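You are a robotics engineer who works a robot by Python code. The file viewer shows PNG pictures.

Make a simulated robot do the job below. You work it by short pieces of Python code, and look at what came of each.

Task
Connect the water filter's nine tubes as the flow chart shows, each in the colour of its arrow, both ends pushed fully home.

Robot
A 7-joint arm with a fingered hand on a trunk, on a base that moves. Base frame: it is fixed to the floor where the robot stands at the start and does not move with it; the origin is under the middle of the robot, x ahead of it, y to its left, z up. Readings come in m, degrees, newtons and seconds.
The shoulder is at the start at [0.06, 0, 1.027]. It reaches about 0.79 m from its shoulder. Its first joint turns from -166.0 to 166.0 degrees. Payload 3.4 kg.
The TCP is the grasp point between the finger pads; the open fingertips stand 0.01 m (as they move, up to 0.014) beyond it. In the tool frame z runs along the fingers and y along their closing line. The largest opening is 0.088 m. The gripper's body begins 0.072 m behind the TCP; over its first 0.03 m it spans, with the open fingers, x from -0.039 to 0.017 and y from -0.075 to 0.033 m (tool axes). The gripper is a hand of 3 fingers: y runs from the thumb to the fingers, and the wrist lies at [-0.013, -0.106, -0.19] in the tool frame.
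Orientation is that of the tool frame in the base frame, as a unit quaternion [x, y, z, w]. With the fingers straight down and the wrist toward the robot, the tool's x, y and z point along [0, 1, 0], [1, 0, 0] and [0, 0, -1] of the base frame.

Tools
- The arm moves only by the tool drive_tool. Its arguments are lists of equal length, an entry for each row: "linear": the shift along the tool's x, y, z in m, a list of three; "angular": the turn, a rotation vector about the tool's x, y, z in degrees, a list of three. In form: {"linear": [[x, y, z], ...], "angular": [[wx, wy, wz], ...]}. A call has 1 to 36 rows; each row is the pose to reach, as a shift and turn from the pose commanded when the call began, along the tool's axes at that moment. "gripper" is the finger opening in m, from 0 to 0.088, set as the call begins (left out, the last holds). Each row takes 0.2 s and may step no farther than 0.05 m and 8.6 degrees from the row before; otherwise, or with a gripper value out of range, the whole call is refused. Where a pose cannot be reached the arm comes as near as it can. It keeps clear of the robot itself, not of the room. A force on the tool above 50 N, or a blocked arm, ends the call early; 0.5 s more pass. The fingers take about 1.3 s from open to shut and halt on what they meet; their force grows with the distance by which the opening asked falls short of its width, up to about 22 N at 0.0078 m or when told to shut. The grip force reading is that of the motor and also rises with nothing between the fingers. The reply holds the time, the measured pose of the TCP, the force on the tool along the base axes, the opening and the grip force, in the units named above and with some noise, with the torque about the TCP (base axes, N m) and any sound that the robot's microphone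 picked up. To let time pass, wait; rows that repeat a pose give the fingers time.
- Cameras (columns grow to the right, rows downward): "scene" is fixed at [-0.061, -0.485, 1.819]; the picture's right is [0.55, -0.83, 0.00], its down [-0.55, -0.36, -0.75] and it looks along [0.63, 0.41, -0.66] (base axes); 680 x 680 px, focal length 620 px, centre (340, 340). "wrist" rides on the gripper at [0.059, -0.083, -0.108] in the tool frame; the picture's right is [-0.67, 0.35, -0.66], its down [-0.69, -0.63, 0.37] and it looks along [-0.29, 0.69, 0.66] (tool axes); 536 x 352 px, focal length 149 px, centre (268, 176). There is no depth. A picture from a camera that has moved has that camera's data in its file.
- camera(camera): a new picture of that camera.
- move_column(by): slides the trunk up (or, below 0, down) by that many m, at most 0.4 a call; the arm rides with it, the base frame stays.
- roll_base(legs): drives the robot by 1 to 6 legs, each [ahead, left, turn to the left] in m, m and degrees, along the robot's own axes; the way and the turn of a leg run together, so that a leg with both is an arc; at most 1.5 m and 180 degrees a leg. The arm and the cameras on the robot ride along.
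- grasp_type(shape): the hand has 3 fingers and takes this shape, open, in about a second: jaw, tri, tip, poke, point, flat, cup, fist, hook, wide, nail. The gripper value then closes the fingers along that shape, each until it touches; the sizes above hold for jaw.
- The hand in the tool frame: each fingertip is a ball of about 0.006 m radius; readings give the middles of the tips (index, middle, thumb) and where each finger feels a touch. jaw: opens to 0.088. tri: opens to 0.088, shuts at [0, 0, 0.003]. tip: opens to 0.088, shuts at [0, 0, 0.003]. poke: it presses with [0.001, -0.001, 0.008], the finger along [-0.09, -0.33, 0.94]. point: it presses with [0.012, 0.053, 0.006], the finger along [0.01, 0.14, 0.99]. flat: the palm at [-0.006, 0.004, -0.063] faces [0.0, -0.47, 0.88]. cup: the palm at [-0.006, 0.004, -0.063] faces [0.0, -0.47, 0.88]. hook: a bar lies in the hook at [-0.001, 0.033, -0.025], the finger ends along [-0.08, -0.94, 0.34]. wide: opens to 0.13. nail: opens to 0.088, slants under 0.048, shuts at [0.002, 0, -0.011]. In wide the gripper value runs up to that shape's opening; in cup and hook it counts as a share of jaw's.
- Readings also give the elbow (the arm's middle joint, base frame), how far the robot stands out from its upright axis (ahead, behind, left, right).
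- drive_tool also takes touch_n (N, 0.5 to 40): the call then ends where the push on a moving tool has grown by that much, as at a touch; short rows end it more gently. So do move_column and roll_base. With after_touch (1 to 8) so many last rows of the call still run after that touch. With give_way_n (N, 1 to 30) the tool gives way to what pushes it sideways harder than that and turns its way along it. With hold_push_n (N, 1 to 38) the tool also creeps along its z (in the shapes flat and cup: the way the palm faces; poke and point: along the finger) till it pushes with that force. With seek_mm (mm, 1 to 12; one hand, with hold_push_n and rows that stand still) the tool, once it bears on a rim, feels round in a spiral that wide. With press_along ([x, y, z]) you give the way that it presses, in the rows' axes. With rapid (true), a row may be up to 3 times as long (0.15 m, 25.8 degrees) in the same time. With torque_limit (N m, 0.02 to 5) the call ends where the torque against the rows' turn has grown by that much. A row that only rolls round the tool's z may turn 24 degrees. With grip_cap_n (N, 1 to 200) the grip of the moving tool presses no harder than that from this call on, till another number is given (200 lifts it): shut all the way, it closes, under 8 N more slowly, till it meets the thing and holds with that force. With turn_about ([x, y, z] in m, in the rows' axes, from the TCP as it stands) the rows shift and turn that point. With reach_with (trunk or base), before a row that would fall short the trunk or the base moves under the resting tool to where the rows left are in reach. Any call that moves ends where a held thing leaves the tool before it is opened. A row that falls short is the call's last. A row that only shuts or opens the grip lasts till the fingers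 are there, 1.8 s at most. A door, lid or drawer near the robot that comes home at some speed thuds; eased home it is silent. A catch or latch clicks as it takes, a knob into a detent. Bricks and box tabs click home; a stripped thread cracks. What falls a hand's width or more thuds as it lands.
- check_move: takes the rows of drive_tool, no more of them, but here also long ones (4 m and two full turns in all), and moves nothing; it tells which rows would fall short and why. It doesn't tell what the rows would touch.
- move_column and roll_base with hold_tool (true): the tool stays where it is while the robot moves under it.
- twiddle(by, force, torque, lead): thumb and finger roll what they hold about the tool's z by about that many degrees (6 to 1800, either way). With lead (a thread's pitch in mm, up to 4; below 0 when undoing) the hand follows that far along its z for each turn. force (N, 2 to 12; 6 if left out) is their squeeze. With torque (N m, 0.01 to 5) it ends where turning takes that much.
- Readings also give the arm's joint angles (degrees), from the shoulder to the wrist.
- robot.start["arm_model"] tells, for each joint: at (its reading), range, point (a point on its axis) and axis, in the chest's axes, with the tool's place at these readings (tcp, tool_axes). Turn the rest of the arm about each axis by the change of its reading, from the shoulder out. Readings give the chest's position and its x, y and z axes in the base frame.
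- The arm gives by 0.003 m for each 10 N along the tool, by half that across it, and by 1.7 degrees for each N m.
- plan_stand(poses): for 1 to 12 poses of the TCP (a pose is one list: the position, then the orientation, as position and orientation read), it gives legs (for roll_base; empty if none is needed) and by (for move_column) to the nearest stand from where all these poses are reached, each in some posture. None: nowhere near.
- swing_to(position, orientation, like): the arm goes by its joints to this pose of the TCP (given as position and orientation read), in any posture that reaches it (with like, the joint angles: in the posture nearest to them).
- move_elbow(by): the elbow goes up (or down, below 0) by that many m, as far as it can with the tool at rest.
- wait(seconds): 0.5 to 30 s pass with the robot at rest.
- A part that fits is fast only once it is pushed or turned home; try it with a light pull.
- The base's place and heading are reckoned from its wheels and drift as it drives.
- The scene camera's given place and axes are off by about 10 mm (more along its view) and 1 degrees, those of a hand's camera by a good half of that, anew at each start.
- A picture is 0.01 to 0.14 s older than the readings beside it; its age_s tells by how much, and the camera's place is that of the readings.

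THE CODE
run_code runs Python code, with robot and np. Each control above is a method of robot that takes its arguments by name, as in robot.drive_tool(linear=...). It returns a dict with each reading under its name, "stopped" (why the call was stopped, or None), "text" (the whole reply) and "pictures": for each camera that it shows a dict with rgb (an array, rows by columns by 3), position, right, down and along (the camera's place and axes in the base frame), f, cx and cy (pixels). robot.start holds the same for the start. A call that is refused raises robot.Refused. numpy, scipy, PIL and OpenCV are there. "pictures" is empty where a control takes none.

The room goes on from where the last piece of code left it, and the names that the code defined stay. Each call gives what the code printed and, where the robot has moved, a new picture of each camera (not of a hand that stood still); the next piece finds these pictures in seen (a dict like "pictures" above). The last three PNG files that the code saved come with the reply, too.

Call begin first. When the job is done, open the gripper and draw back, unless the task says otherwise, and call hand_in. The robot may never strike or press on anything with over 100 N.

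Request:
begin()

```text
The code runs in /workdir/runs/start0.
time: 0.0
position: [0.3076, 0.2438, 1.2312]
orientation: [0.707, 0.707, 0.0, 0.0]
wrist_force: [-0.1, 0.9, 0.4]
ft_torque: [0.01, -0.01, -0.03]
width: 0.0876
finger_force: 0.1
shape: jaw
fingertips: [[0.0046, 0.0488, 0.0025], [-0.0102, 0.0499, 0.0028], [0.0001, -0.0499, 0.0004]]
joint angles: [-58.3, -10.1, 0.0, 81.3, -30.8, 87.5, 53.7]
elbow: [0.053, -0.0103, 1.288]
trunk travel left (down, up): [-0.5, 0.09]
robot x, y, heading: [-0.0024, 0.0004, -0.1]
stands out: [0.371, 0.245, 0.322, 0.236]
chest position: [0.0006, 0.0011, 1.0253]
chest axes: [[1.0, 0.0, 0.0007], [0.0, 1.0, -0.0008], [-0.0007, 0.0008, 1.0]]
at 0 s; pictures: scene, wrist
```

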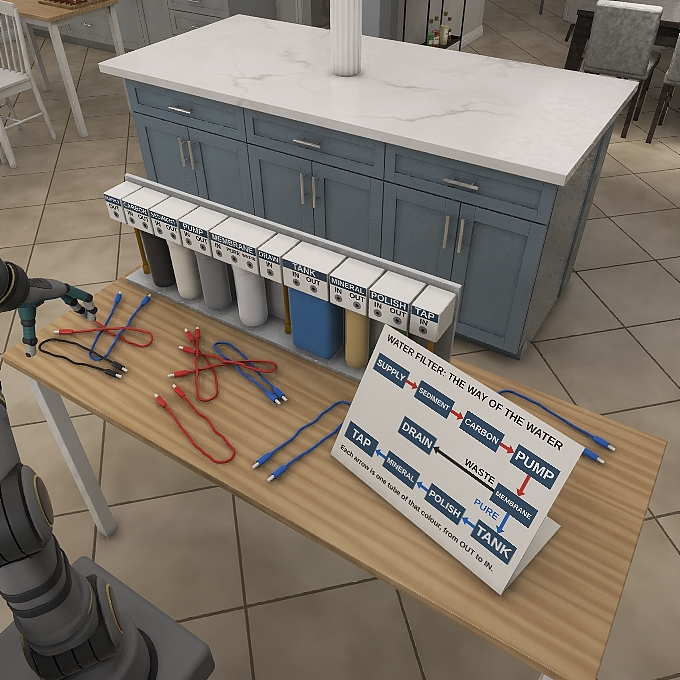

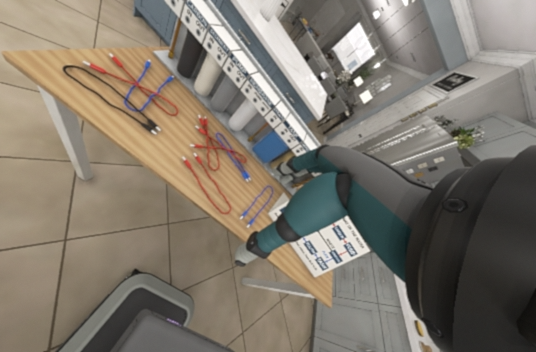

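```python
from PIL import Image
import json
s=robot.start
print(s.keys())
print(s['arm_model'])
for k,p in s['pictures'].items():
    print(k,{a:b for a,b in p.items() if a!='rgb'})
im=Image.fromarray(s['pictures']['scene']['rgb'])
im.crop((90,160,480,400)).resize((1560,960),Image.LANCZOS).save('a.png')
im.crop((10,270,360,500)).resize((1575,1035),Image.LANCZOS).save('b.png')
im.crop((320,300,680,620)).resize((1260,1120),Image.LANCZOS).save('c.png')
```

```text
dict_keys(['stopped', 'text', 'time', 'position', 'orientation', 'wrist_force', 'ft_torque', 'width', 'finger_force', 'shape', 'fingertips', 'joint angles', 'elbow', 'trunk travel left (down, up)', 'robot x, y, heading', 'stands out', 'chest position', 'chest axes', 'pictures', 'arm_model'])
{'at': [-58.27, -10.11, 0.03, 81.35, -30.82, 87.55, 53.73], 'range': [[-164.0, 164.0], [-84.0, 118.0], [-147.0, 147.0], [2.0, 147.0], [-164.0, 164.0], [-115.0, 115.0], [-172.0, 172.0]], 'point': [[0.0606, -0.0007, -0.1532], [0.0607, -0.0008, 0.0003], [0.0536, -0.0126, 0.0772], [0.0546, -0.0112, 0.2627], [0.0983, 0.0594, 0.3271], [0.2035, 0.2295, 0.3951], [0.2456, 0.2296, 0.3391]], 'axis': [[-0.0007, 0.0008, -1.0], [-0.8505, 0.526, 0.001], [-0.0916, -0.1501, 0.9844], [-0.8508, 0.5256, 0.001], [0.4979, 0.8053, 0.3219], [-0.6443, 0.5919, -0.4843], [0.6013, 0.0007, -0.7991]], 'slides': [False, False, False, False, False, False, False], 'tcp': [0.3093, 0.2424, 0.2052], 'tool_axes': [[-0.0001, 1.0, 0.0008], [1.0, 0.0001, -0.0007], [-0.0007, 0.0008, -1.0]]}
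scene {'position': array([-0.061, -0.485,  1.819]), 'right': array([ 0.5508, -0.8346,  0.    ]), 'down': array([-0.5487, -0.3621, -0.7535]), 'along': array([ 0.6289,  0.415 , -0.6574]), 'f': 620.3, 'cx': 340.0, 'cy': 340.0, 'age_s': 0.072}
wrist {'position': array([0.2246, 0.3034, 1.3392]), 'right': array([ 0.3476, -0.6699,  0.656 ]), 'down': array([-0.6302, -0.685 , -0.3656]), 'along': array([ 0.6943, -0.2864, -0.6603]), 'f': 149.1, 'cx': 268.0, 'cy': 176.0, 'age_s': 0.03}
at 0 s; pictures: a.png, b.png, c.png
```

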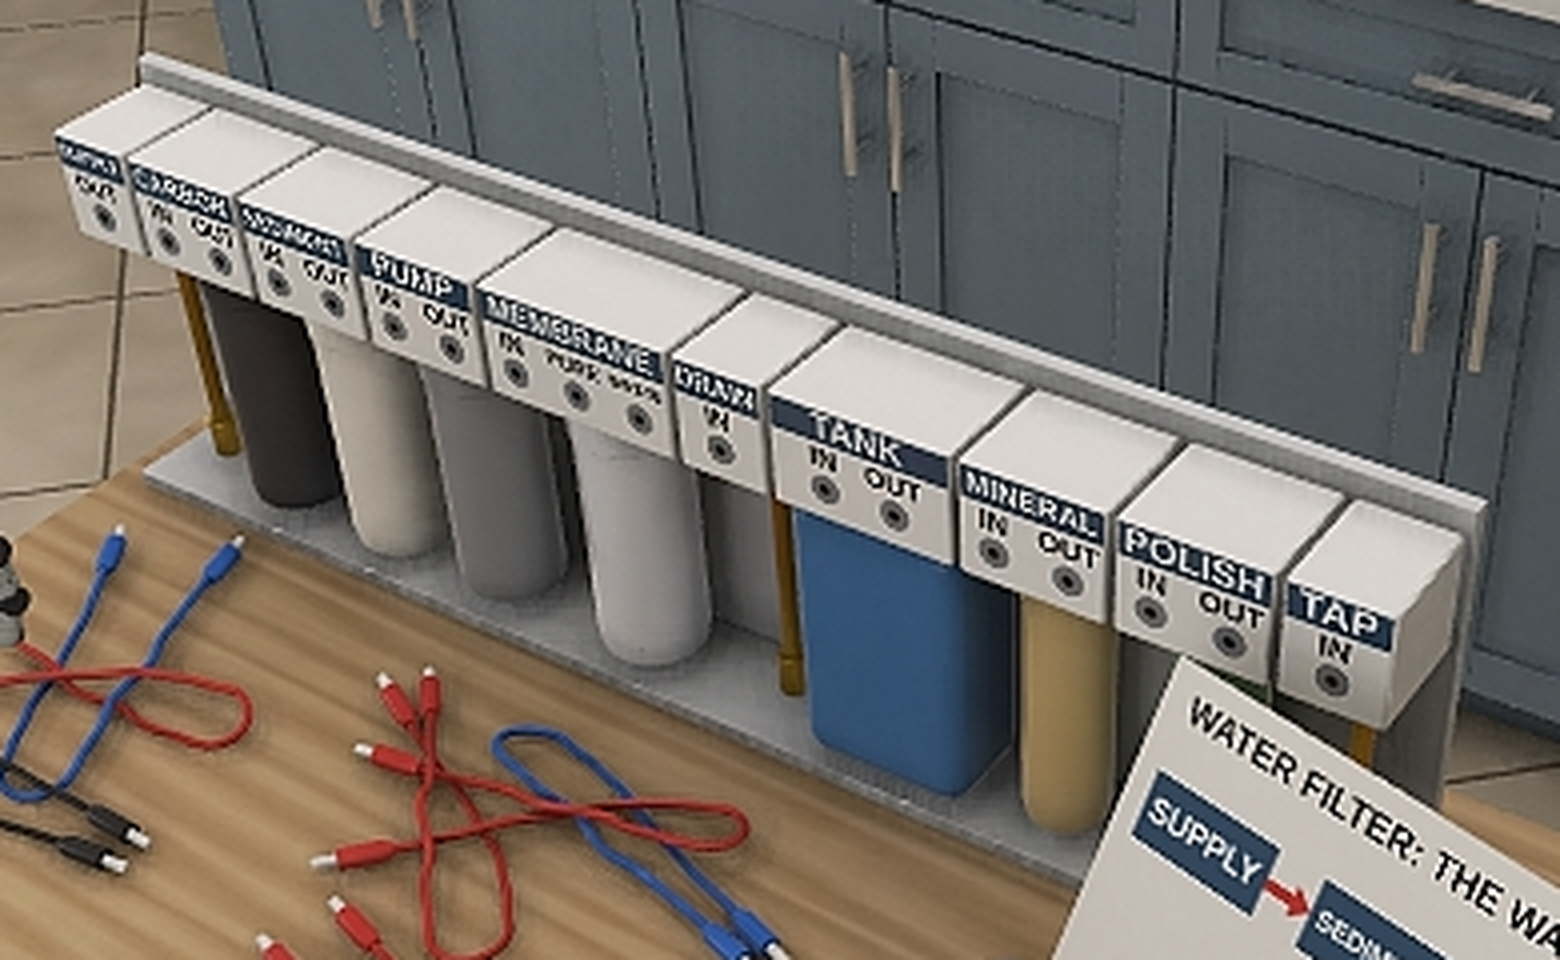

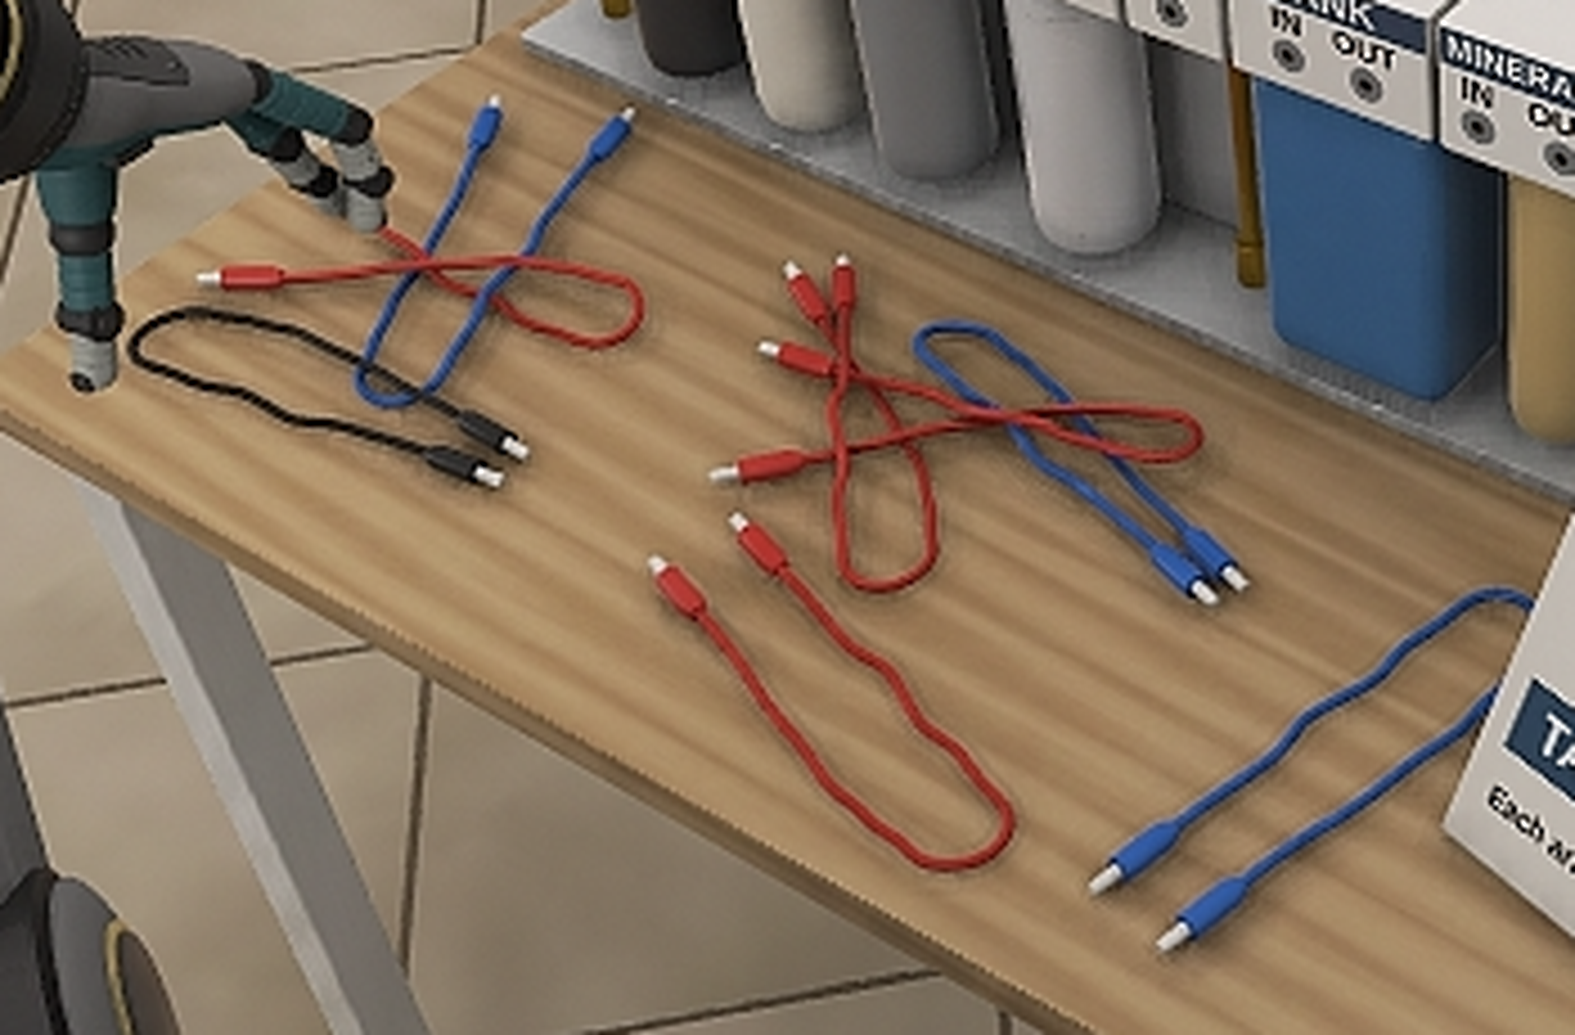

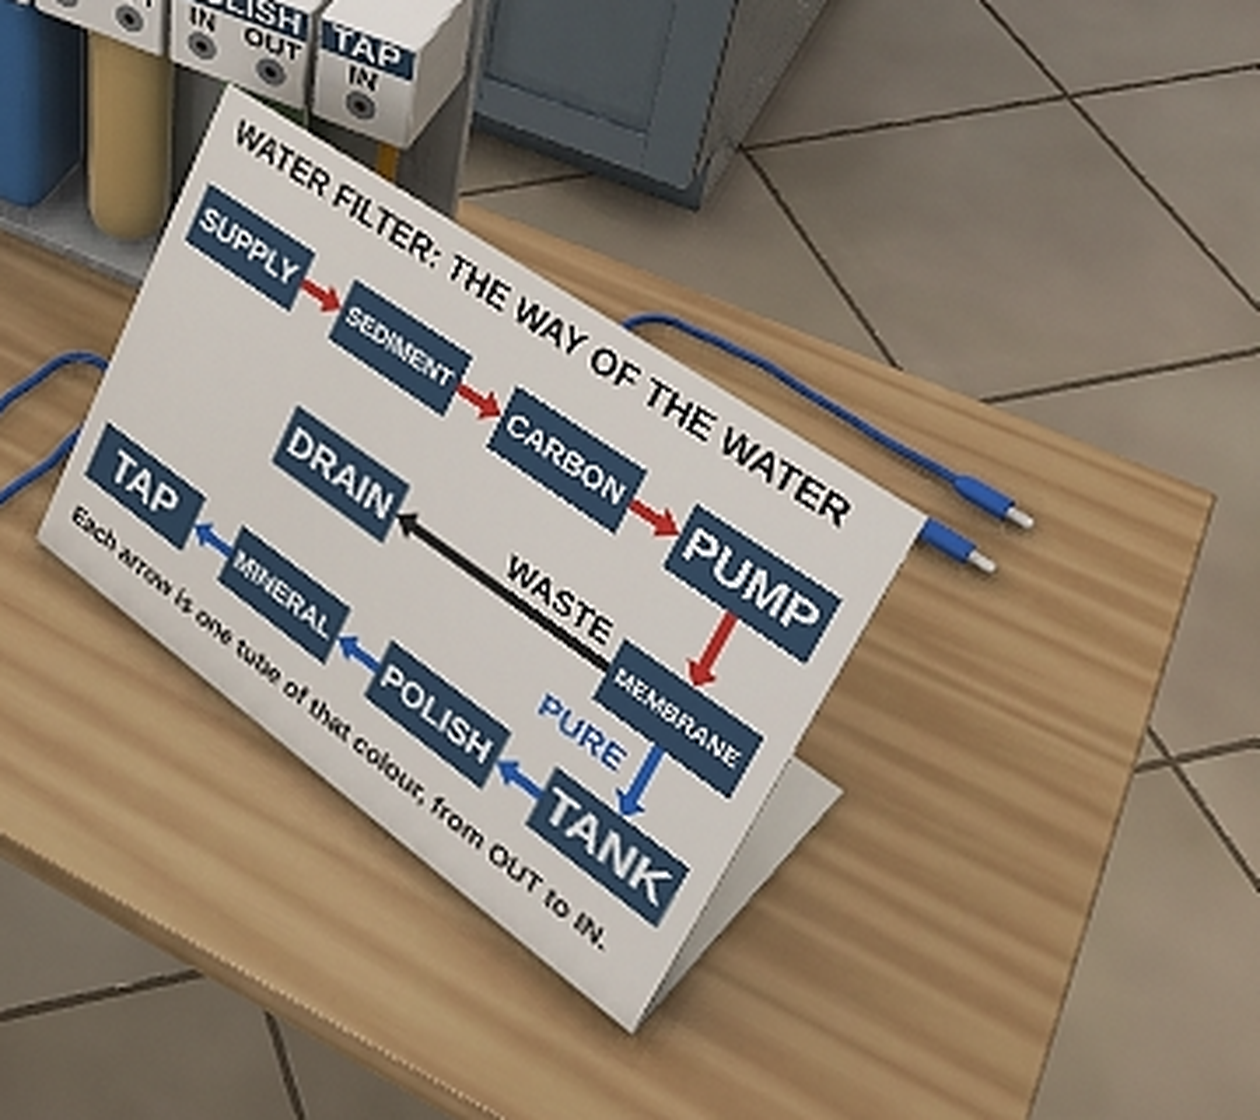

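```python
import time, cv2
from scipy.spatial.transform import Rotation as Rot
np.set_printoptions(precision=4,suppress=True,linewidth=160)
def ray(p,u,v):
    d=p['along']+p['right']*(u-p['cx'])/p['f']+p['down']*(v-p['cy'])/p['f']
    return np.array(p['position']),d/np.linalg.norm(d)
def proj(p,X):
    d=np.asarray(X)-p['position']
    z=d@p['along']
    return np.stack([p['cx']+p['f']*(d@p['right'])/z,p['cy']+p['f']*(d@p['down'])/z],-1)
def onz(p,u,v,z):
    o,d=ray(p,u,v); return o+d*(z-o[2])/d[2]
def onplane(p,u,v,P0,n):
    o,d=ray(p,u,v); return o+d*((np.array(P0)-o)@n)/(d@n)
def tri(obs):
    A=np.zeros((3,3));b=np.zeros(3)
    for p,u,v in obs:
        o,d=ray(p,u,v);M=np.eye(3)-np.outer(d,d);A+=M;b+=M@o
    X=np.linalg.solve(A,b)
    return X,[proj(p,X)-np.array([u,v]) for p,u,v in obs]
def zoom(p,box,k,name,grid=0,marks=None):
    from PIL import ImageDraw
    rgb=p['rgb'] if isinstance(p,dict) else p
    im=Image.fromarray(rgb).crop(box).resize((int((box[2]-box[0])*k),int((box[3]-box[1])*k)),Image.BICUBIC)
    d=ImageDraw.Draw(im)
    if grid:
        for x in range((box[0]//grid+1)*grid,box[2],grid):
            X=(x-box[0])*k; d.line([(X,0),(X,8)],fill=(255,255,0)); d.text((X+2,8),str(x),fill=(255,255,0))
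            for y in range((box[1]//grid+1)*grid,box[3],grid):
                Y=(y-box[1])*k; d.ellipse([X-1,Y-1,X+1,Y+1],fill=(0,255,0))
        for y in range((box[1]//grid+1)*grid,box[3],grid):
            Y=(y-box[1])*k; d.line([(0,Y),(8,Y)],fill=(255,255,0)); d.text((10,Y-5),str(y),fill=(255,255,0))
    if marks is not None:
        for m in marks:
            X=(m[0]-box[0])*k;Y=(m[1]-box[1])*k
            d.line([(X-5,Y),(X+5,Y)],fill=(0,255,255));d.line([(X,Y-5),(X,Y+5)],fill=(0,255,255))
    if name: im.save(name)
    return im
S0=s['pictures']['scene'];W0=s['pictures']['wrist']
zoom(W0,(0,0,360,320),4,'a.png',20)
print(tri([(S0,124.5,370),(W0,158,128)]))
print(tri([(S0,56,332),(W0,84,62)]))
print(tri([(S0,156,395),(W0,185,158)]))
print(tri([(S0,2,356),(W0,3,54)]))
```

```text
(array([0.5487, 0.5241, 0.8051]), [array([ 1.6382, -2.9633]), array([-1.7388,  1.5797])])
(array([0.5474, 0.7722, 0.8089]), [array([ 1.5365, -3.0751]), array([-2.2936,  1.9206])])
(array([0.5256, 0.3933, 0.8137]), [array([ 1.617 , -2.6759]), array([-1.4601,  1.3708])])
(array([0.439 , 0.8569, 0.7631]), [array([ 3.3573, -1.9685]), array([-6.1447, -0.0972])])
at 0 s; pictures: a.png
```

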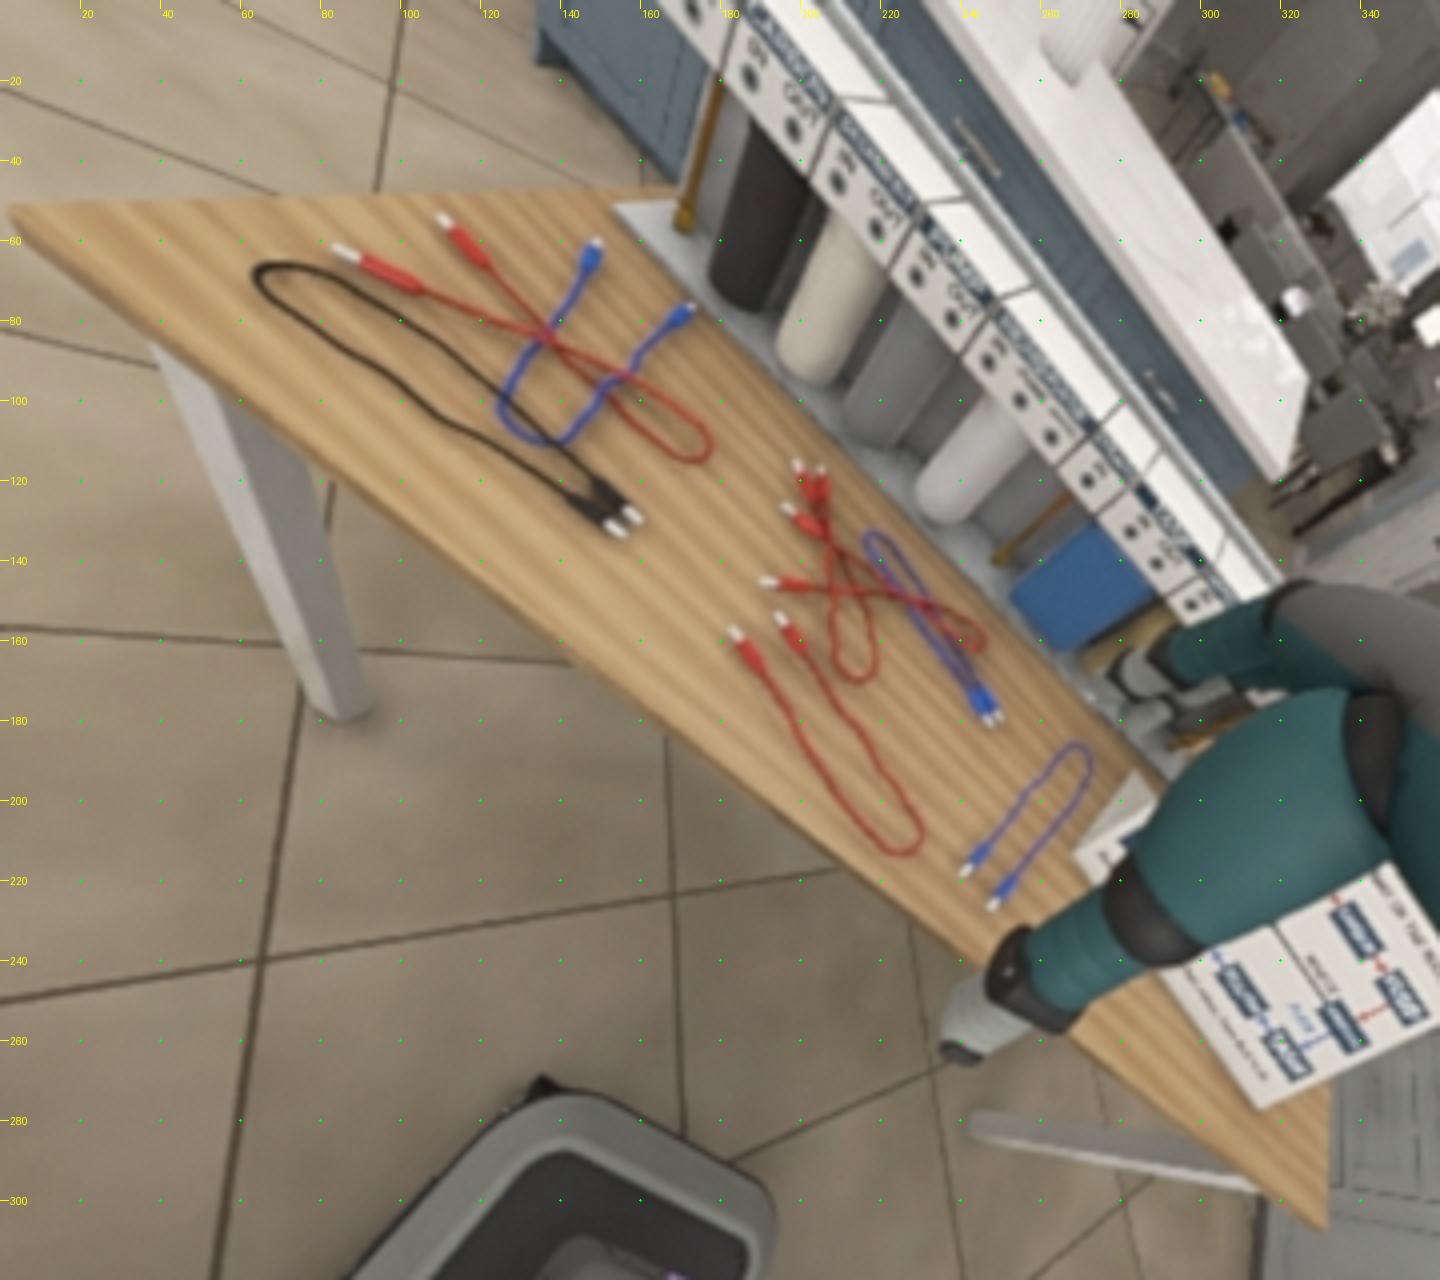

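```python
names=['SUP_O','CAR_I','CAR_O','SED_I','SED_O','PUM_I','PUM_O','MEM_I','PURE','WASTE','DRAIN','TNK_I','TNK_O','MIN_I','MIN_O','POL_I','POL_O','TAP']
ap=[(105,217),(169,241),(220,261),(279,283),(332,303),(395,326),(452,348),(516,372),(577,395),(640,419),(720,449),(825,488),(894,515),(993,552),(1067,580),(1151,612),(1229,642),(1332,680)]
Sport=np.array([(90+a/4,160+b/4) for a,b in ap])
wp=[(693,8),(750,77),(794,129),(838,183),(877,228),(917,275),(952,317),(988,361),(1020,400),(1052,437),(1088,481),(1130,532),(1157,563),(1191,604)]
Wport=np.array(wp)/4
for i in range(len(wp)):
    X,r=tri([(S0,*Sport[i]),(W0,*Wport[i])]);print(names[i],X,r)
for nm,(u,v) in dict(cornerNL=(2,356),cornerFR=(667,442),rightedge=(598,678),frontedge=(560,678),chartBL=(331,454),chartBR=(501,595),chartback=(560,526),blue4a=(612,449),blue4b=(602,462),blue4loop=(505,391),baseL=(126,278),baseR=(360,379)).items():
    print(nm,onz(S0,u,v,0.8))
print(tri([(S0,385.5,324),(W0,347,216)]))
```

```text
SUP_O [0.7697 0.7264 1.0453] [array([-0.0996, -0.2278]), array([0.0461, 0.2909])]
CAR_I [0.7765 0.6785 1.0409] [array([-0.1379, -0.3621]), array([0.0236, 0.4023])]
CAR_O [0.7783 0.6364 1.04  ] [array([-0.1554, -0.4675]), array([-0.0068,  0.4688])]
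SED_I [0.7842 0.5932 1.036 ] [array([-0.1262, -0.467 ]), array([-0.0353,  0.4196])]
SED_O [0.7864 0.5515 1.0355] [array([-0.143 , -0.6108]), array([-0.0759,  0.5022])]
PUM_I [0.7928 0.5072 1.032 ] [array([-0.1648, -0.8365]), array([-0.1375,  0.6246])]
PUM_O [0.7954 0.4646 1.0305] [array([-0.1373, -0.8729]), array([-0.1668,  0.6012])]
MEM_I [0.7986 0.4179 1.0285] [array([-0.0802, -0.7284]), array([-0.154 ,  0.4624])]
PURE [0.801  0.3739 1.0271] [array([-0.0395, -0.5882]), array([-0.132 ,  0.3487])]
WASTE [0.8024 0.3285 1.027 ] [array([-0.0285, -0.6784]), array([-0.1614,  0.3756])]
DRAIN [0.805  0.2732 1.0255] [array([ 0.006 , -0.4425]), array([-0.1076,  0.2289])]
TNK_I [0.8096 0.2042 1.0229] [array([ 0.0239, -0.238 ]), array([-0.0576,  0.1158])]
TNK_O [0.8106 0.1587 1.0229] [array([ 0.0327, -0.416 ]), array([-0.1053,  0.1873])]
MIN_I [0.8134 0.0964 1.0216] [array([ 0.0353, -0.2174]), array([-0.0544,  0.0944])]
cornerNL [0.4127 0.8104 0.8   ]
cornerFR [ 1.0203 -0.5952  0.8   ]
rightedge [ 0.4724 -0.6085  0.8   ]
frontedge [ 0.4402 -0.5597  0.8   ]
chartBL [ 0.6049 -0.0234  0.8   ]
chartBR [ 0.5146 -0.4328  0.8   ]
chartback [ 0.7   -0.473  0.8  ]
blue4a [ 0.9376 -0.5038  0.8   ]
blue4b [ 0.8923 -0.496   0.8   ]
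blue4loop [ 0.9735 -0.2538  0.8   ]
baseL [0.8033 0.8089 0.8   ]
baseR [0.8241 0.0432 0.8   ]
(array([ 0.6132, -0.1215,  1.1485]), [array([-3.9875, 18.2203]), array([ 5.899, -6.617])])
at 0 s; pictures: none, as the robot has not moved
```

```python
from scipy.optimize import least_squares
AM=s['arm_model']
Q0=np.array(AM['at']);QR=np.array(AM['range']);QP=np.array(AM['point']);QA=np.array(AM['axis']);QA/=np.linalg.norm(QA,axis=1)[:,None]
TCP0=np.array(AM['tcp']);TR0=Rot.from_matrix(np.array(AM['tool_axes']).T).as_matrix()
def rv(a,deg):
    a=np.asarray(a,float);return Rot.from_rotvec(a/np.linalg.norm(a)*np.radians(deg)).as_matrix()
def fk(q,full=False):
    R=np.eye(3);t=np.zeros(3);pts=[];axs=[]
    for i in range(7):
        pts.append(R@QP[i]+t);axs.append(R@QA[i])
        Ri=cv2.Rodrigues(QA[i]*np.radians(q[i]-Q0[i]))[0]
        t=R@(QP[i]-Ri@QP[i])+t;R=R@Ri
    if full: return R@TCP0+t,R@TR0,np.array(pts),np.array(axs)
    return R@TCP0+t,R@TR0
ST={'r':s}
def upd(r):
    ST['r']=r;return r
def pose(r=None):
    r=r or ST['r'];return np.array(r['position']),Rot.from_quat(r['orientation']).as_matrix()
def brief(r=None):
    r=r or ST['r'];p,R=pose(r)
    print('t',r['time'],'p',p,'F',r['wrist_force'],'w',r['width'],'ff',r['finger_force'],'q',r['joint angles'],'base',r['robot x, y, heading'],'stop',r['stopped'])
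def Rdown(yaw):
    # fingers down; tool -x points along heading yaw (deg)
    return rv([0,0,1],yaw)@np.array([[-1,0,0],[0,1,0],[0,0,-1.]])
def path(p0,R0,p1,R1,ds=0.03,da=6):
    w=Rot.from_matrix(R0.T@R1).as_rotvec()
    n=max(1,int(np.ceil(max(np.linalg.norm(p1-p0)/ds,np.degrees(np.linalg.norm(w))/da))))
    return [(p0+(p1-p0)*k/n,R0@Rot.from_rotvec(w*k/n).as_matrix()) for k in range(1,n+1)]
def rows(P,p0,R0):
    return [list(map(float,R0.T@(p-p0))) for p,R in P],[list(map(float,np.degrees(Rot.from_matrix(R0.T@R).as_rotvec()))) for p,R in P]
r=robot.wait(seconds=0.5);print(r['text'])
L=[]
for i in range(6):
    r=robot.camera(camera='wrist');print(r.keys()) if i==0 else None
    L.append(r)
    print(r.get('position'),r.get('orientation'),r['pictures']['wrist']['position'],r['pictures']['wrist']['along'])
upd(robot.wait(seconds=0.5))
p,R=pose()
l,a=rows(path(p,R,np.array([0.5,0.3,1.1]),Rdown(0),0.1,20),p,R)
print(robot.check_move(linear=l,angular=a)['text'])
```

```text
time: 0.5
position: [0.3072, 0.244, 1.2309]
orientation: [0.707, 0.707, 0.0, 0.001]
wrist_force: [-0.6, 0.8, 0.3]
mean force: [-0.11, 0.22, -0.14]
ft_torque: [0.01, 0.03, 0.04]
width: 0.0876
finger_force: 0.1
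shape: jaw
fingertips: [[0.0046, 0.0488, 0.0025], [-0.0102, 0.0499, 0.0028], [0.0001, -0.0499, 0.0004]]
joint angles: [-58.3, -10.1, 0.1, 81.5, -30.9, 87.5, 53.8]
elbow: [0.053, -0.0103, 1.288]
trunk travel left (down, up): [-0.5, 0.09]
robot x, y, heading: [-0.0024, 0.0004, -0.1]
stands out: [0.371, 0.245, 0.322, 0.236]
chest position: [0.0006, 0.0011, 1.0253]
chest axes: [[1.0, 0.0, 0.0007], [0.0, 1.0, -0.0008], [-0.0007, 0.0008, 1.0]]
dict_keys(['stopped', 'text', 'taken', 'pictures'])
None None [0.2241 0.3036 1.3388] [ 0.6949 -0.2868 -0.6595]
None None [0.2241 0.3036 1.3388] [ 0.6949 -0.2868 -0.6595]
None None [0.2241 0.3036 1.3388] [ 0.6949 -0.2868 -0.6595]
None None [0.2241 0.3036 1.3388] [ 0.6949 -0.2868 -0.6595]
None None [0.2241 0.3036 1.3388] [ 0.6949 -0.2868 -0.6595]
None None [0.2241 0.3036 1.3388] [ 0.6949 -0.2868 -0.6595]
every row is in reach
fingertips at the last pose, as now bent (base frame): [[0.496, 0.349, 1.099], [0.51, 0.35, 1.098], [0.501, 0.25, 1.1]]
at 1 s; pictures: scene, wrist
```

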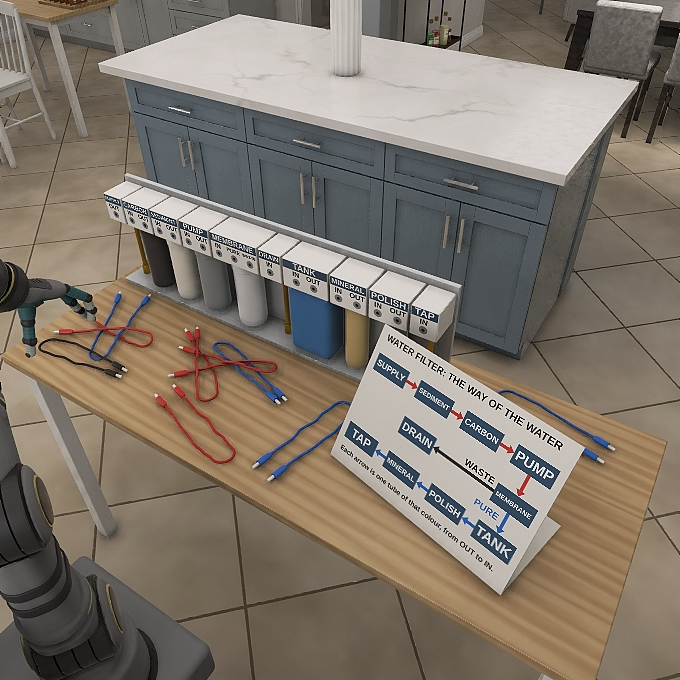

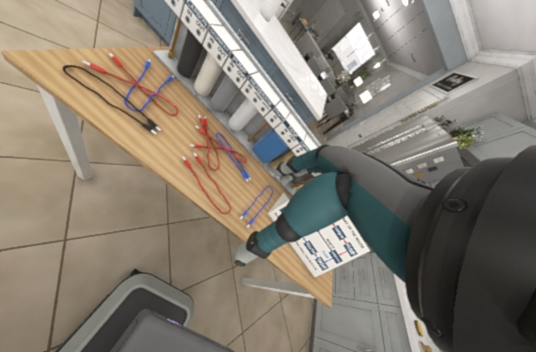

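```python
def drive(P,**kw):
    p0,R0=ST.get('cmd') or pose()
    out=None
    for i in range(0,len(P),36):
        seg=P[i:i+36];l,a=rows(seg,p0,R0)
        out=upd(robot.drive_tool(linear=l,angular=a,**kw))
        if out['stopped']:
            ST['cmd']=None;print('STOPPED:',out['stopped']);return out
        p0,R0=seg[-1]
        pm,Rm=pose()
        if np.linalg.norm(pm-p0)>0.006 or np.degrees(Rot.from_matrix(Rm.T@R0).magnitude())>3:
            print('OFF TARGET',pm-p0,np.degrees(Rot.from_matrix(Rm.T@R0).magnitude()));ST['cmd']=None;return out
    ST['cmd']=None
    return out
def goto(p1,R1=None,ds=0.03,da=6,hold=1,**kw):
    p0,R0=pose()
    if R1 is None:R1=R0
    P=path(p0,R0,np.array(p1,float),R1,ds,da);P+= [P[-1]]*hold
    return drive(P,**kw)
def chk(p1,R1):
    p0,R0=pose();l,a=rows(path(p0,R0,np.array(p1,float),R1,0.05,10),p0,R0)
    return robot.check_move(linear=l,angular=a)['text']
r=upd(robot.roll_base(legs=[[0.13,0.33,0]]));print(r['text'])
```

```text
time: 3.4
position: [0.4345, 0.5702, 1.2314]
orientation: [0.707, 0.708, 0.001, 0.001]
wrist_force: [0.5, -0.6, -0.2]
ft_torque: [0.02, 0.03, -0.02]
width: 0.0876
finger_force: 0.0
shape: jaw
fingertips: [[0.0046, 0.0488, 0.0025], [-0.0102, 0.0499, 0.0028], [0.0001, -0.0499, 0.0004]]
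joint angles: [-58.2, -10.3, 0.0, 81.5, -30.8, 87.5, 53.7]
elbow: [0.185, 0.3165, 1.2895]
trunk travel left (down, up): [-0.5, 0.09]
robot x, y, heading: [0.1259, 0.3275, 0.1]
stands out: [0.371, 0.249, 0.32, 0.262]
chest position: [0.1269, 0.3277, 1.027]
chest axes: [[1.0, 0.0015, 0.001], [-0.0015, 1.0, -0.0002], [-0.001, 0.0002, 1.0]]
at 3 s; pictures: scene, wrist
```

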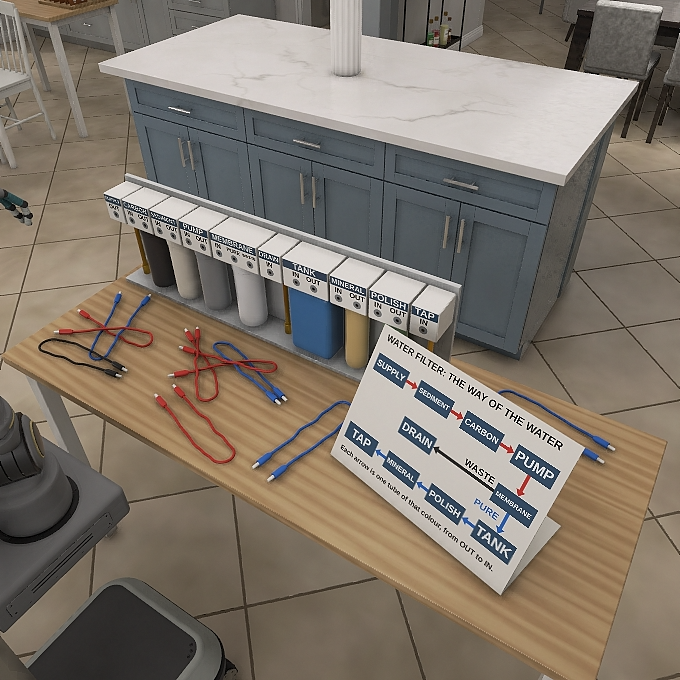

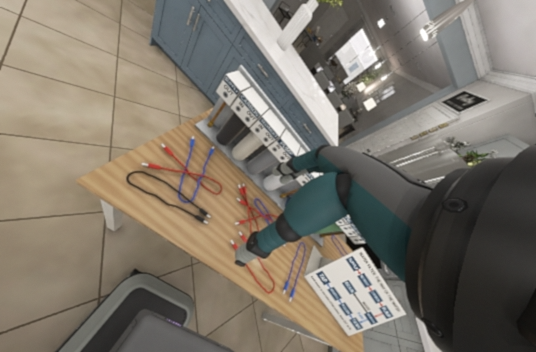

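```python
S1=r['pictures']['scene'] if r['pictures'] else seen['scene']
for z in (0.72,0.76,0.8):print(z,onz(S1,122,488,z),onz(S1,0,598,z))
def snap(n=1,cam='wrist'):
    ps=[robot.camera(camera=cam)['pictures'][cam] for i in range(n)]
    p=dict(ps[-1])
    if n>1:p['rgb']=np.mean([q['rgb'] for q in ps],0).round().astype(np.uint8)
    p['tool']=pose();p['base']=ST['r']['robot x, y, heading'];p['q']=ST['r']['joint angles']
    return p
CAL=[]
def calshot():
    upd(robot.wait(seconds=0.5));CAL.append(snap());brief()
calshot()
for P,R in [([0.55,0.55,1.15],Rdown(-50)),([0.62,0.55,1.05],Rdown(0)),([0.66,0.4,1.05],Rdown(0))]:
    print(chk(P,R));goto(P,R);calshot()
def sheet(ps,name,k=1.5,cols=2):
    ims=[Image.fromarray(p['rgb'] if isinstance(p,dict) else p) for p in ps]
    ims=[i.resize((int(i.width*k),int(i.height*k)),Image.BICUBIC) for i in ims]
    w,h=ims[0].size;rws=(len(ims)+cols-1)//cols
    o=Image.new('RGB',(w*cols,h*rws))
    for i,m in enumerate(ims):o.paste(m,((i%cols)*w,(i//cols)*h))
    o.save(name)
sheet(CAL,'a.png')
```

```text
0.72 [0.3386 0.3314 0.72  ] [0.0508 0.3322 0.72  ]
0.76 [0.3241 0.3017 0.76  ] [0.0467 0.3024 0.76  ]
0.8 [0.3095 0.272  0.8   ] [0.0427 0.2727 0.8   ]
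t 3.9 p [0.4362 0.5713 1.2318] F [0.3, 0.2, -0.4] w 0.0876 ff 0.0 q [-58.3, -10.1, 0.1, 81.4, -30.9, 87.5, 53.8] base [0.1259, 0.3273, 0.1] stop None
every row is in reach
fingertips at the last pose, as now bent (base frame): [[0.585, 0.584, 1.148], [0.595, 0.574, 1.147], [0.512, 0.517, 1.149]]
t 6.9 p [0.5501 0.5484 1.1504] F [0.2, 0.3, 0.7] w 0.0876 ff 0.1 q [-55.7, -5.2, -27.1, 91.6, 5.7, 56.6, -13.5] base [0.1258, 0.3273, 0.1] stop None
every row is in reach
fingertips at the last pose, as now bent (base frame): [[0.615, 0.6, 1.047], [0.629, 0.601, 1.046], [0.62, 0.501, 1.048]]
t 9.7 p [0.6201 0.5509 1.0486] F [-0.1, -0.5, 0.8] w 0.0876 ff 0.0 q [-34.6, 29.7, -30.0, 69.9, 51.7, 81.8, -88.2] base [0.1258, 0.3273, 0.1] stop None
every row is in reach
fingertips at the last pose, as now bent (base frame): [[0.655, 0.449, 1.049], [0.669, 0.45, 1.048], [0.66, 0.35, 1.05]]
t 11.8 p [0.6606 0.4003 1.0506] F [1.2, 0.7, 0.6] w 0.0876 ff 0.1 q [-13.3, 36.4, -30.0, 59.5, 53.5, 95.5, -101.2] base [0.1258, 0.3273, 0.1] stop None
at 12 s; pictures: scene, wrist, a.png
```

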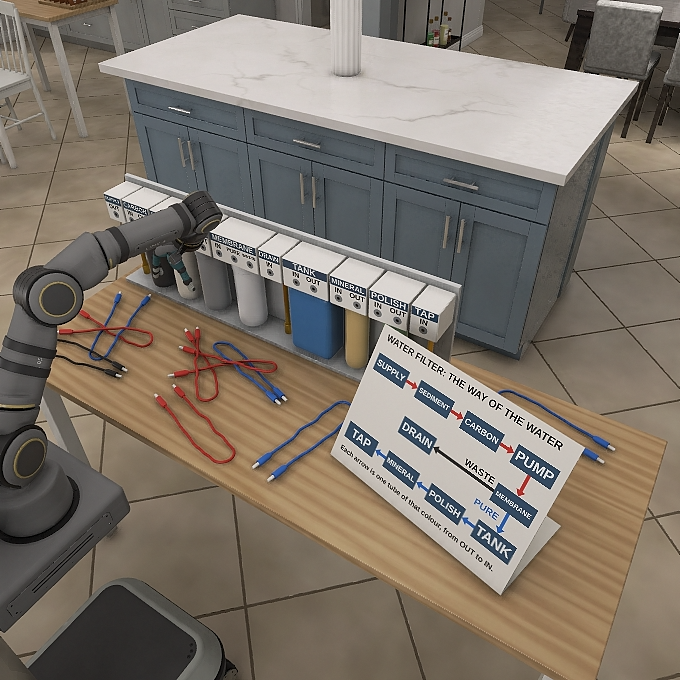

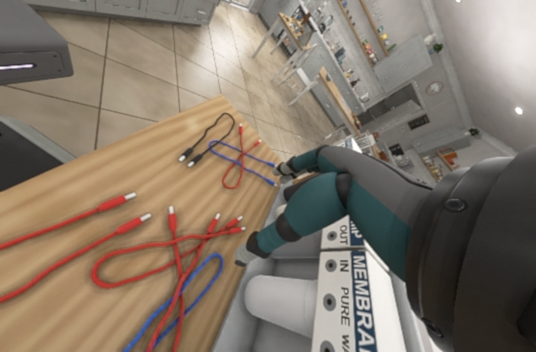

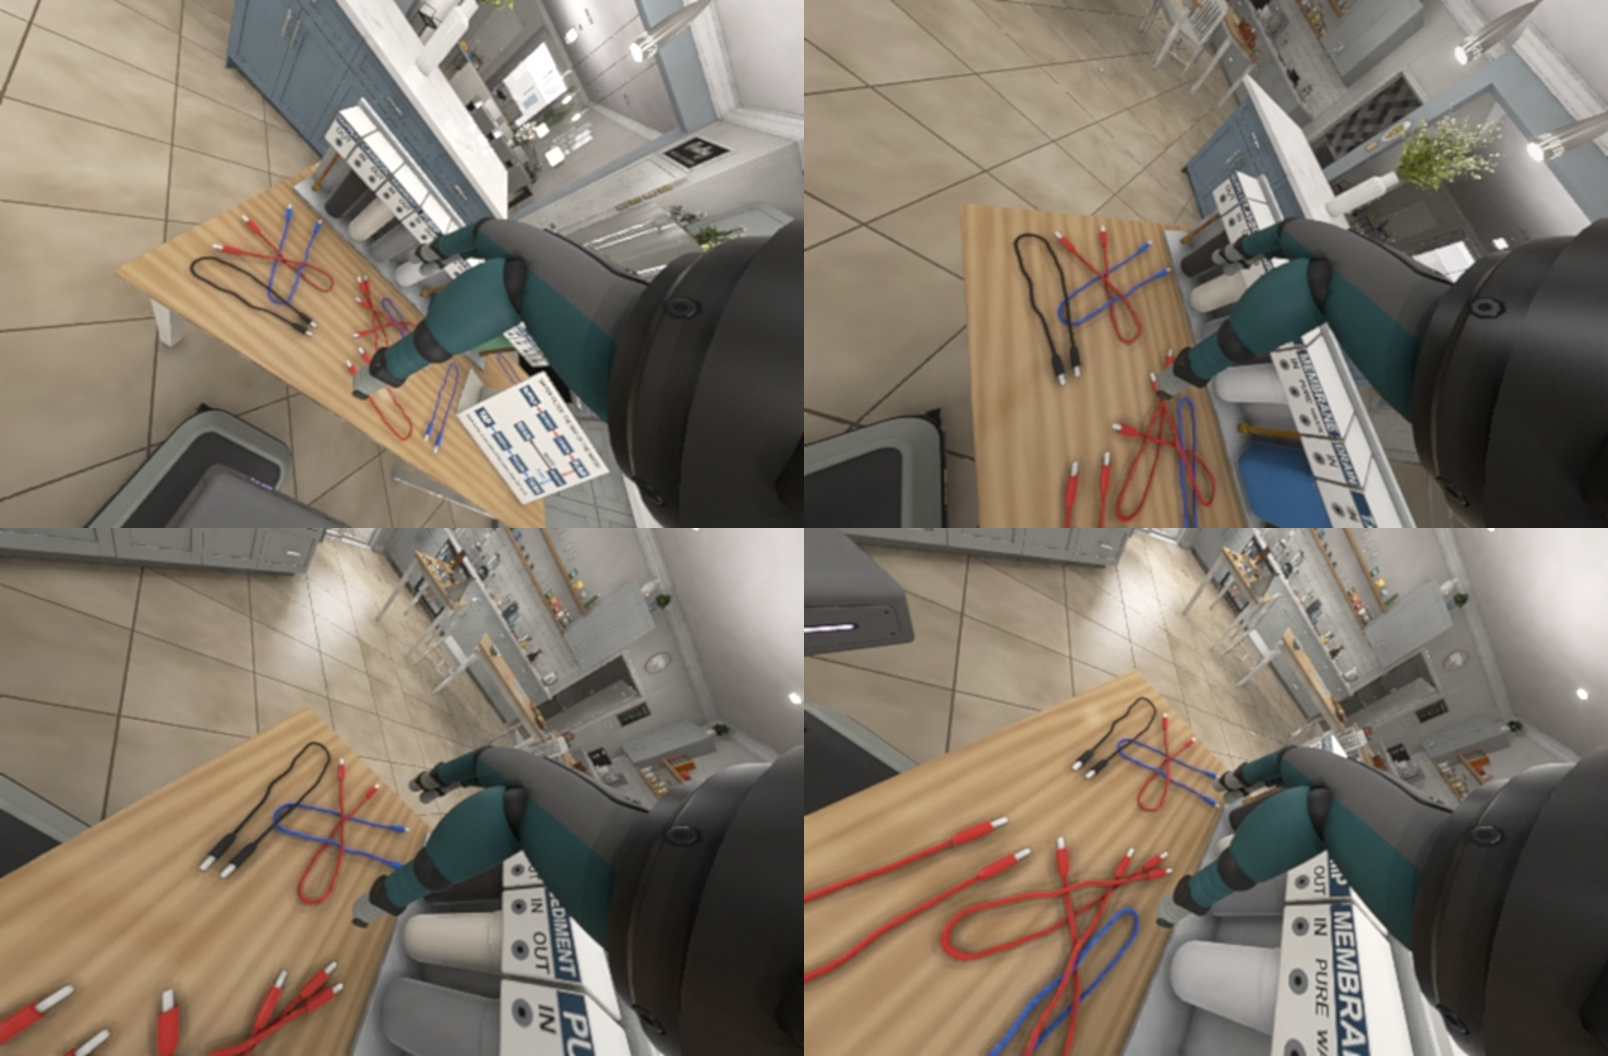

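```python
def ik(p,R,q0,chest,iters=60,qpref=None):
    # chest=(x,y,z,heading deg)
    Rc=rv([0,0,1],chest[3]);pl=Rc.T@(np.array(p)-np.array(chest[:3]));Rl=Rc.T@R
    q=np.array(q0,float)
    mid=QR.mean(1);half=(QR[:,1]-QR[:,0])/2
    for it in range(iters):
        pp,RR,pts,axs=fk(q,True)
        e=np.r_[pl-pp,0.25*cv2.Rodrigues(Rl@RR.T)[0].ravel()]
        J=np.vstack([np.cross(axs,pp-pts).T,0.25*axs.T])
        Ji=J.T@np.linalg.inv(J@J.T+1e-4*np.eye(6))
        u=(q-mid)/half
        g=-0.15*u**7; g[2]-=0.05*np.radians(q[2])
        dq=Ji@e+((np.eye(7)-Ji@J)@g if it<iters-8 else 0)
        m=np.abs(dq).max()
        if m>0.3:dq*=0.3/m
        q=np.clip(q+np.degrees(dq),QR[:,0],QR[:,1])
    pp,RR=fk(q)
    err=np.linalg.norm(np.r_[pl-pp,0.25*cv2.Rodrigues(Rl@RR.T)[0].ravel()])
    return q,err
def chest():
    r=ST['r'];return (*r['chest position'],r['robot x, y, heading'][2])
def Rp(h,roll=0,pitch=0):
    # fingers down; tool +x along heading h. roll>0 brings the wrist over the TCP. pitch>0 tips +x upward
    return Rdown(h+180)@rv([0,1,0],pitch)@rv([1,0,0],roll)
print(Rp(0,29)@np.array([-0.013,-0.106,-0.19]),Rp(0,0,10)@np.array([1,0,0]))
for P,R in [([0.66,0.42,1.08],Rdown(-60)),([0.66,0.42,1.06],Rdown(-110)),([0.64,0.42,1.05],Rdown(-150)),([0.62,0.42,1.04],Rp(0)),([0.66,0.3,1.04],Rp(0,25)),([0.62,0.55,1.04],Rp(0,25,15))]:
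    t=chk(P,R);print(t)
    if not t.startswith('every'):continue
    goto(P,R);calshot()
sheet(CAL[4:],'a.png')
```

```text
[-0.013   0.0006  0.2176] [ 0.9848 -0.      0.1736]
every row is in reach
fingertips at the last pose, as now bent (base frame): [[0.699, 0.448, 1.078], [0.707, 0.437, 1.077], [0.616, 0.394, 1.079]]
t 15.0 p [0.6595 0.4205 1.0794] F [-0.2, -0.6, -1.0] w 0.0876 ff 0.1 q [-42.6, 11.9, -44.4, 88.9, 32.4, 52.6, -41.9] base [0.1258, 0.3273, 0.1] stop None
every row is in reach
fingertips at the last pose, as now bent (base frame): [[0.707, 0.407, 1.059], [0.703, 0.393, 1.058], [0.613, 0.436, 1.06]]
t 18.0 p [0.6592 0.4193 1.0602] F [0.9, -0.1, -0.3] w 0.0876 ff 0.1 q [-73.4, 19.1, -67.8, 92.1, -1.2, 48.4, 32.6] base [0.1258, 0.3273, 0.1] stop None
every row is in reach
fingertips at the last pose, as now bent (base frame): [[0.669, 0.38, 1.049], [0.658, 0.372, 1.048], [0.616, 0.463, 1.05]]
t 20.5 p [0.6395 0.4205 1.0509] F [0.4, 0.6, -0.4] w 0.0876 ff 0.0 q [-74.1, 37.2, -74.2, 82.0, 1.6, 70.9, 68.4] base [0.1258, 0.3273, 0.1] stop None
every row is in reach
fingertips at the last pose, as now bent (base frame): [[0.626, 0.37, 1.038], [0.612, 0.369, 1.037], [0.621, 0.469, 1.039]]
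t 22.7 p [0.6215 0.419  1.0399] F [0.2, 1.0, -0.7] w 0.0876 ff 0.1 q [-65.9, 47.6, -73.9, 70.5, 8.2, 92.0, 89.9] base [0.1258, 0.3273, 0.1] stop None
every row is in reach
fingertips at the last pose, as now bent (base frame): [[0.664, 0.257, 1.017], [0.65, 0.256, 1.016], [0.66, 0.346, 1.06]]
t 24.8 p [0.6587 0.2991 1.0401] F [0.3, 0.3, -0.8] w 0.0876 ff 0.1 q [-35.5, 39.5, -63.6, 67.6, 23.1, 87.8, 69.8] base [0.1258, 0.3273, 0.1] stop None
every row is in reach
fingertips at the last pose, as now bent (base frame): [[0.631, 0.508, 1.02], [0.618, 0.507, 1.015], [0.615, 0.597, 1.061]]
t 27.6 p [0.6214 0.5514 1.0406] F [-0.6, -0.9, -0.4] w 0.0876 ff 0.0 q [-79.5, 37.9, -72.0, 78.1, 20.9, 76.8, 104.5] base [0.1258, 0.3273, 0.1] stop None
at 28 s; pictures: scene, wrist, a.png
```

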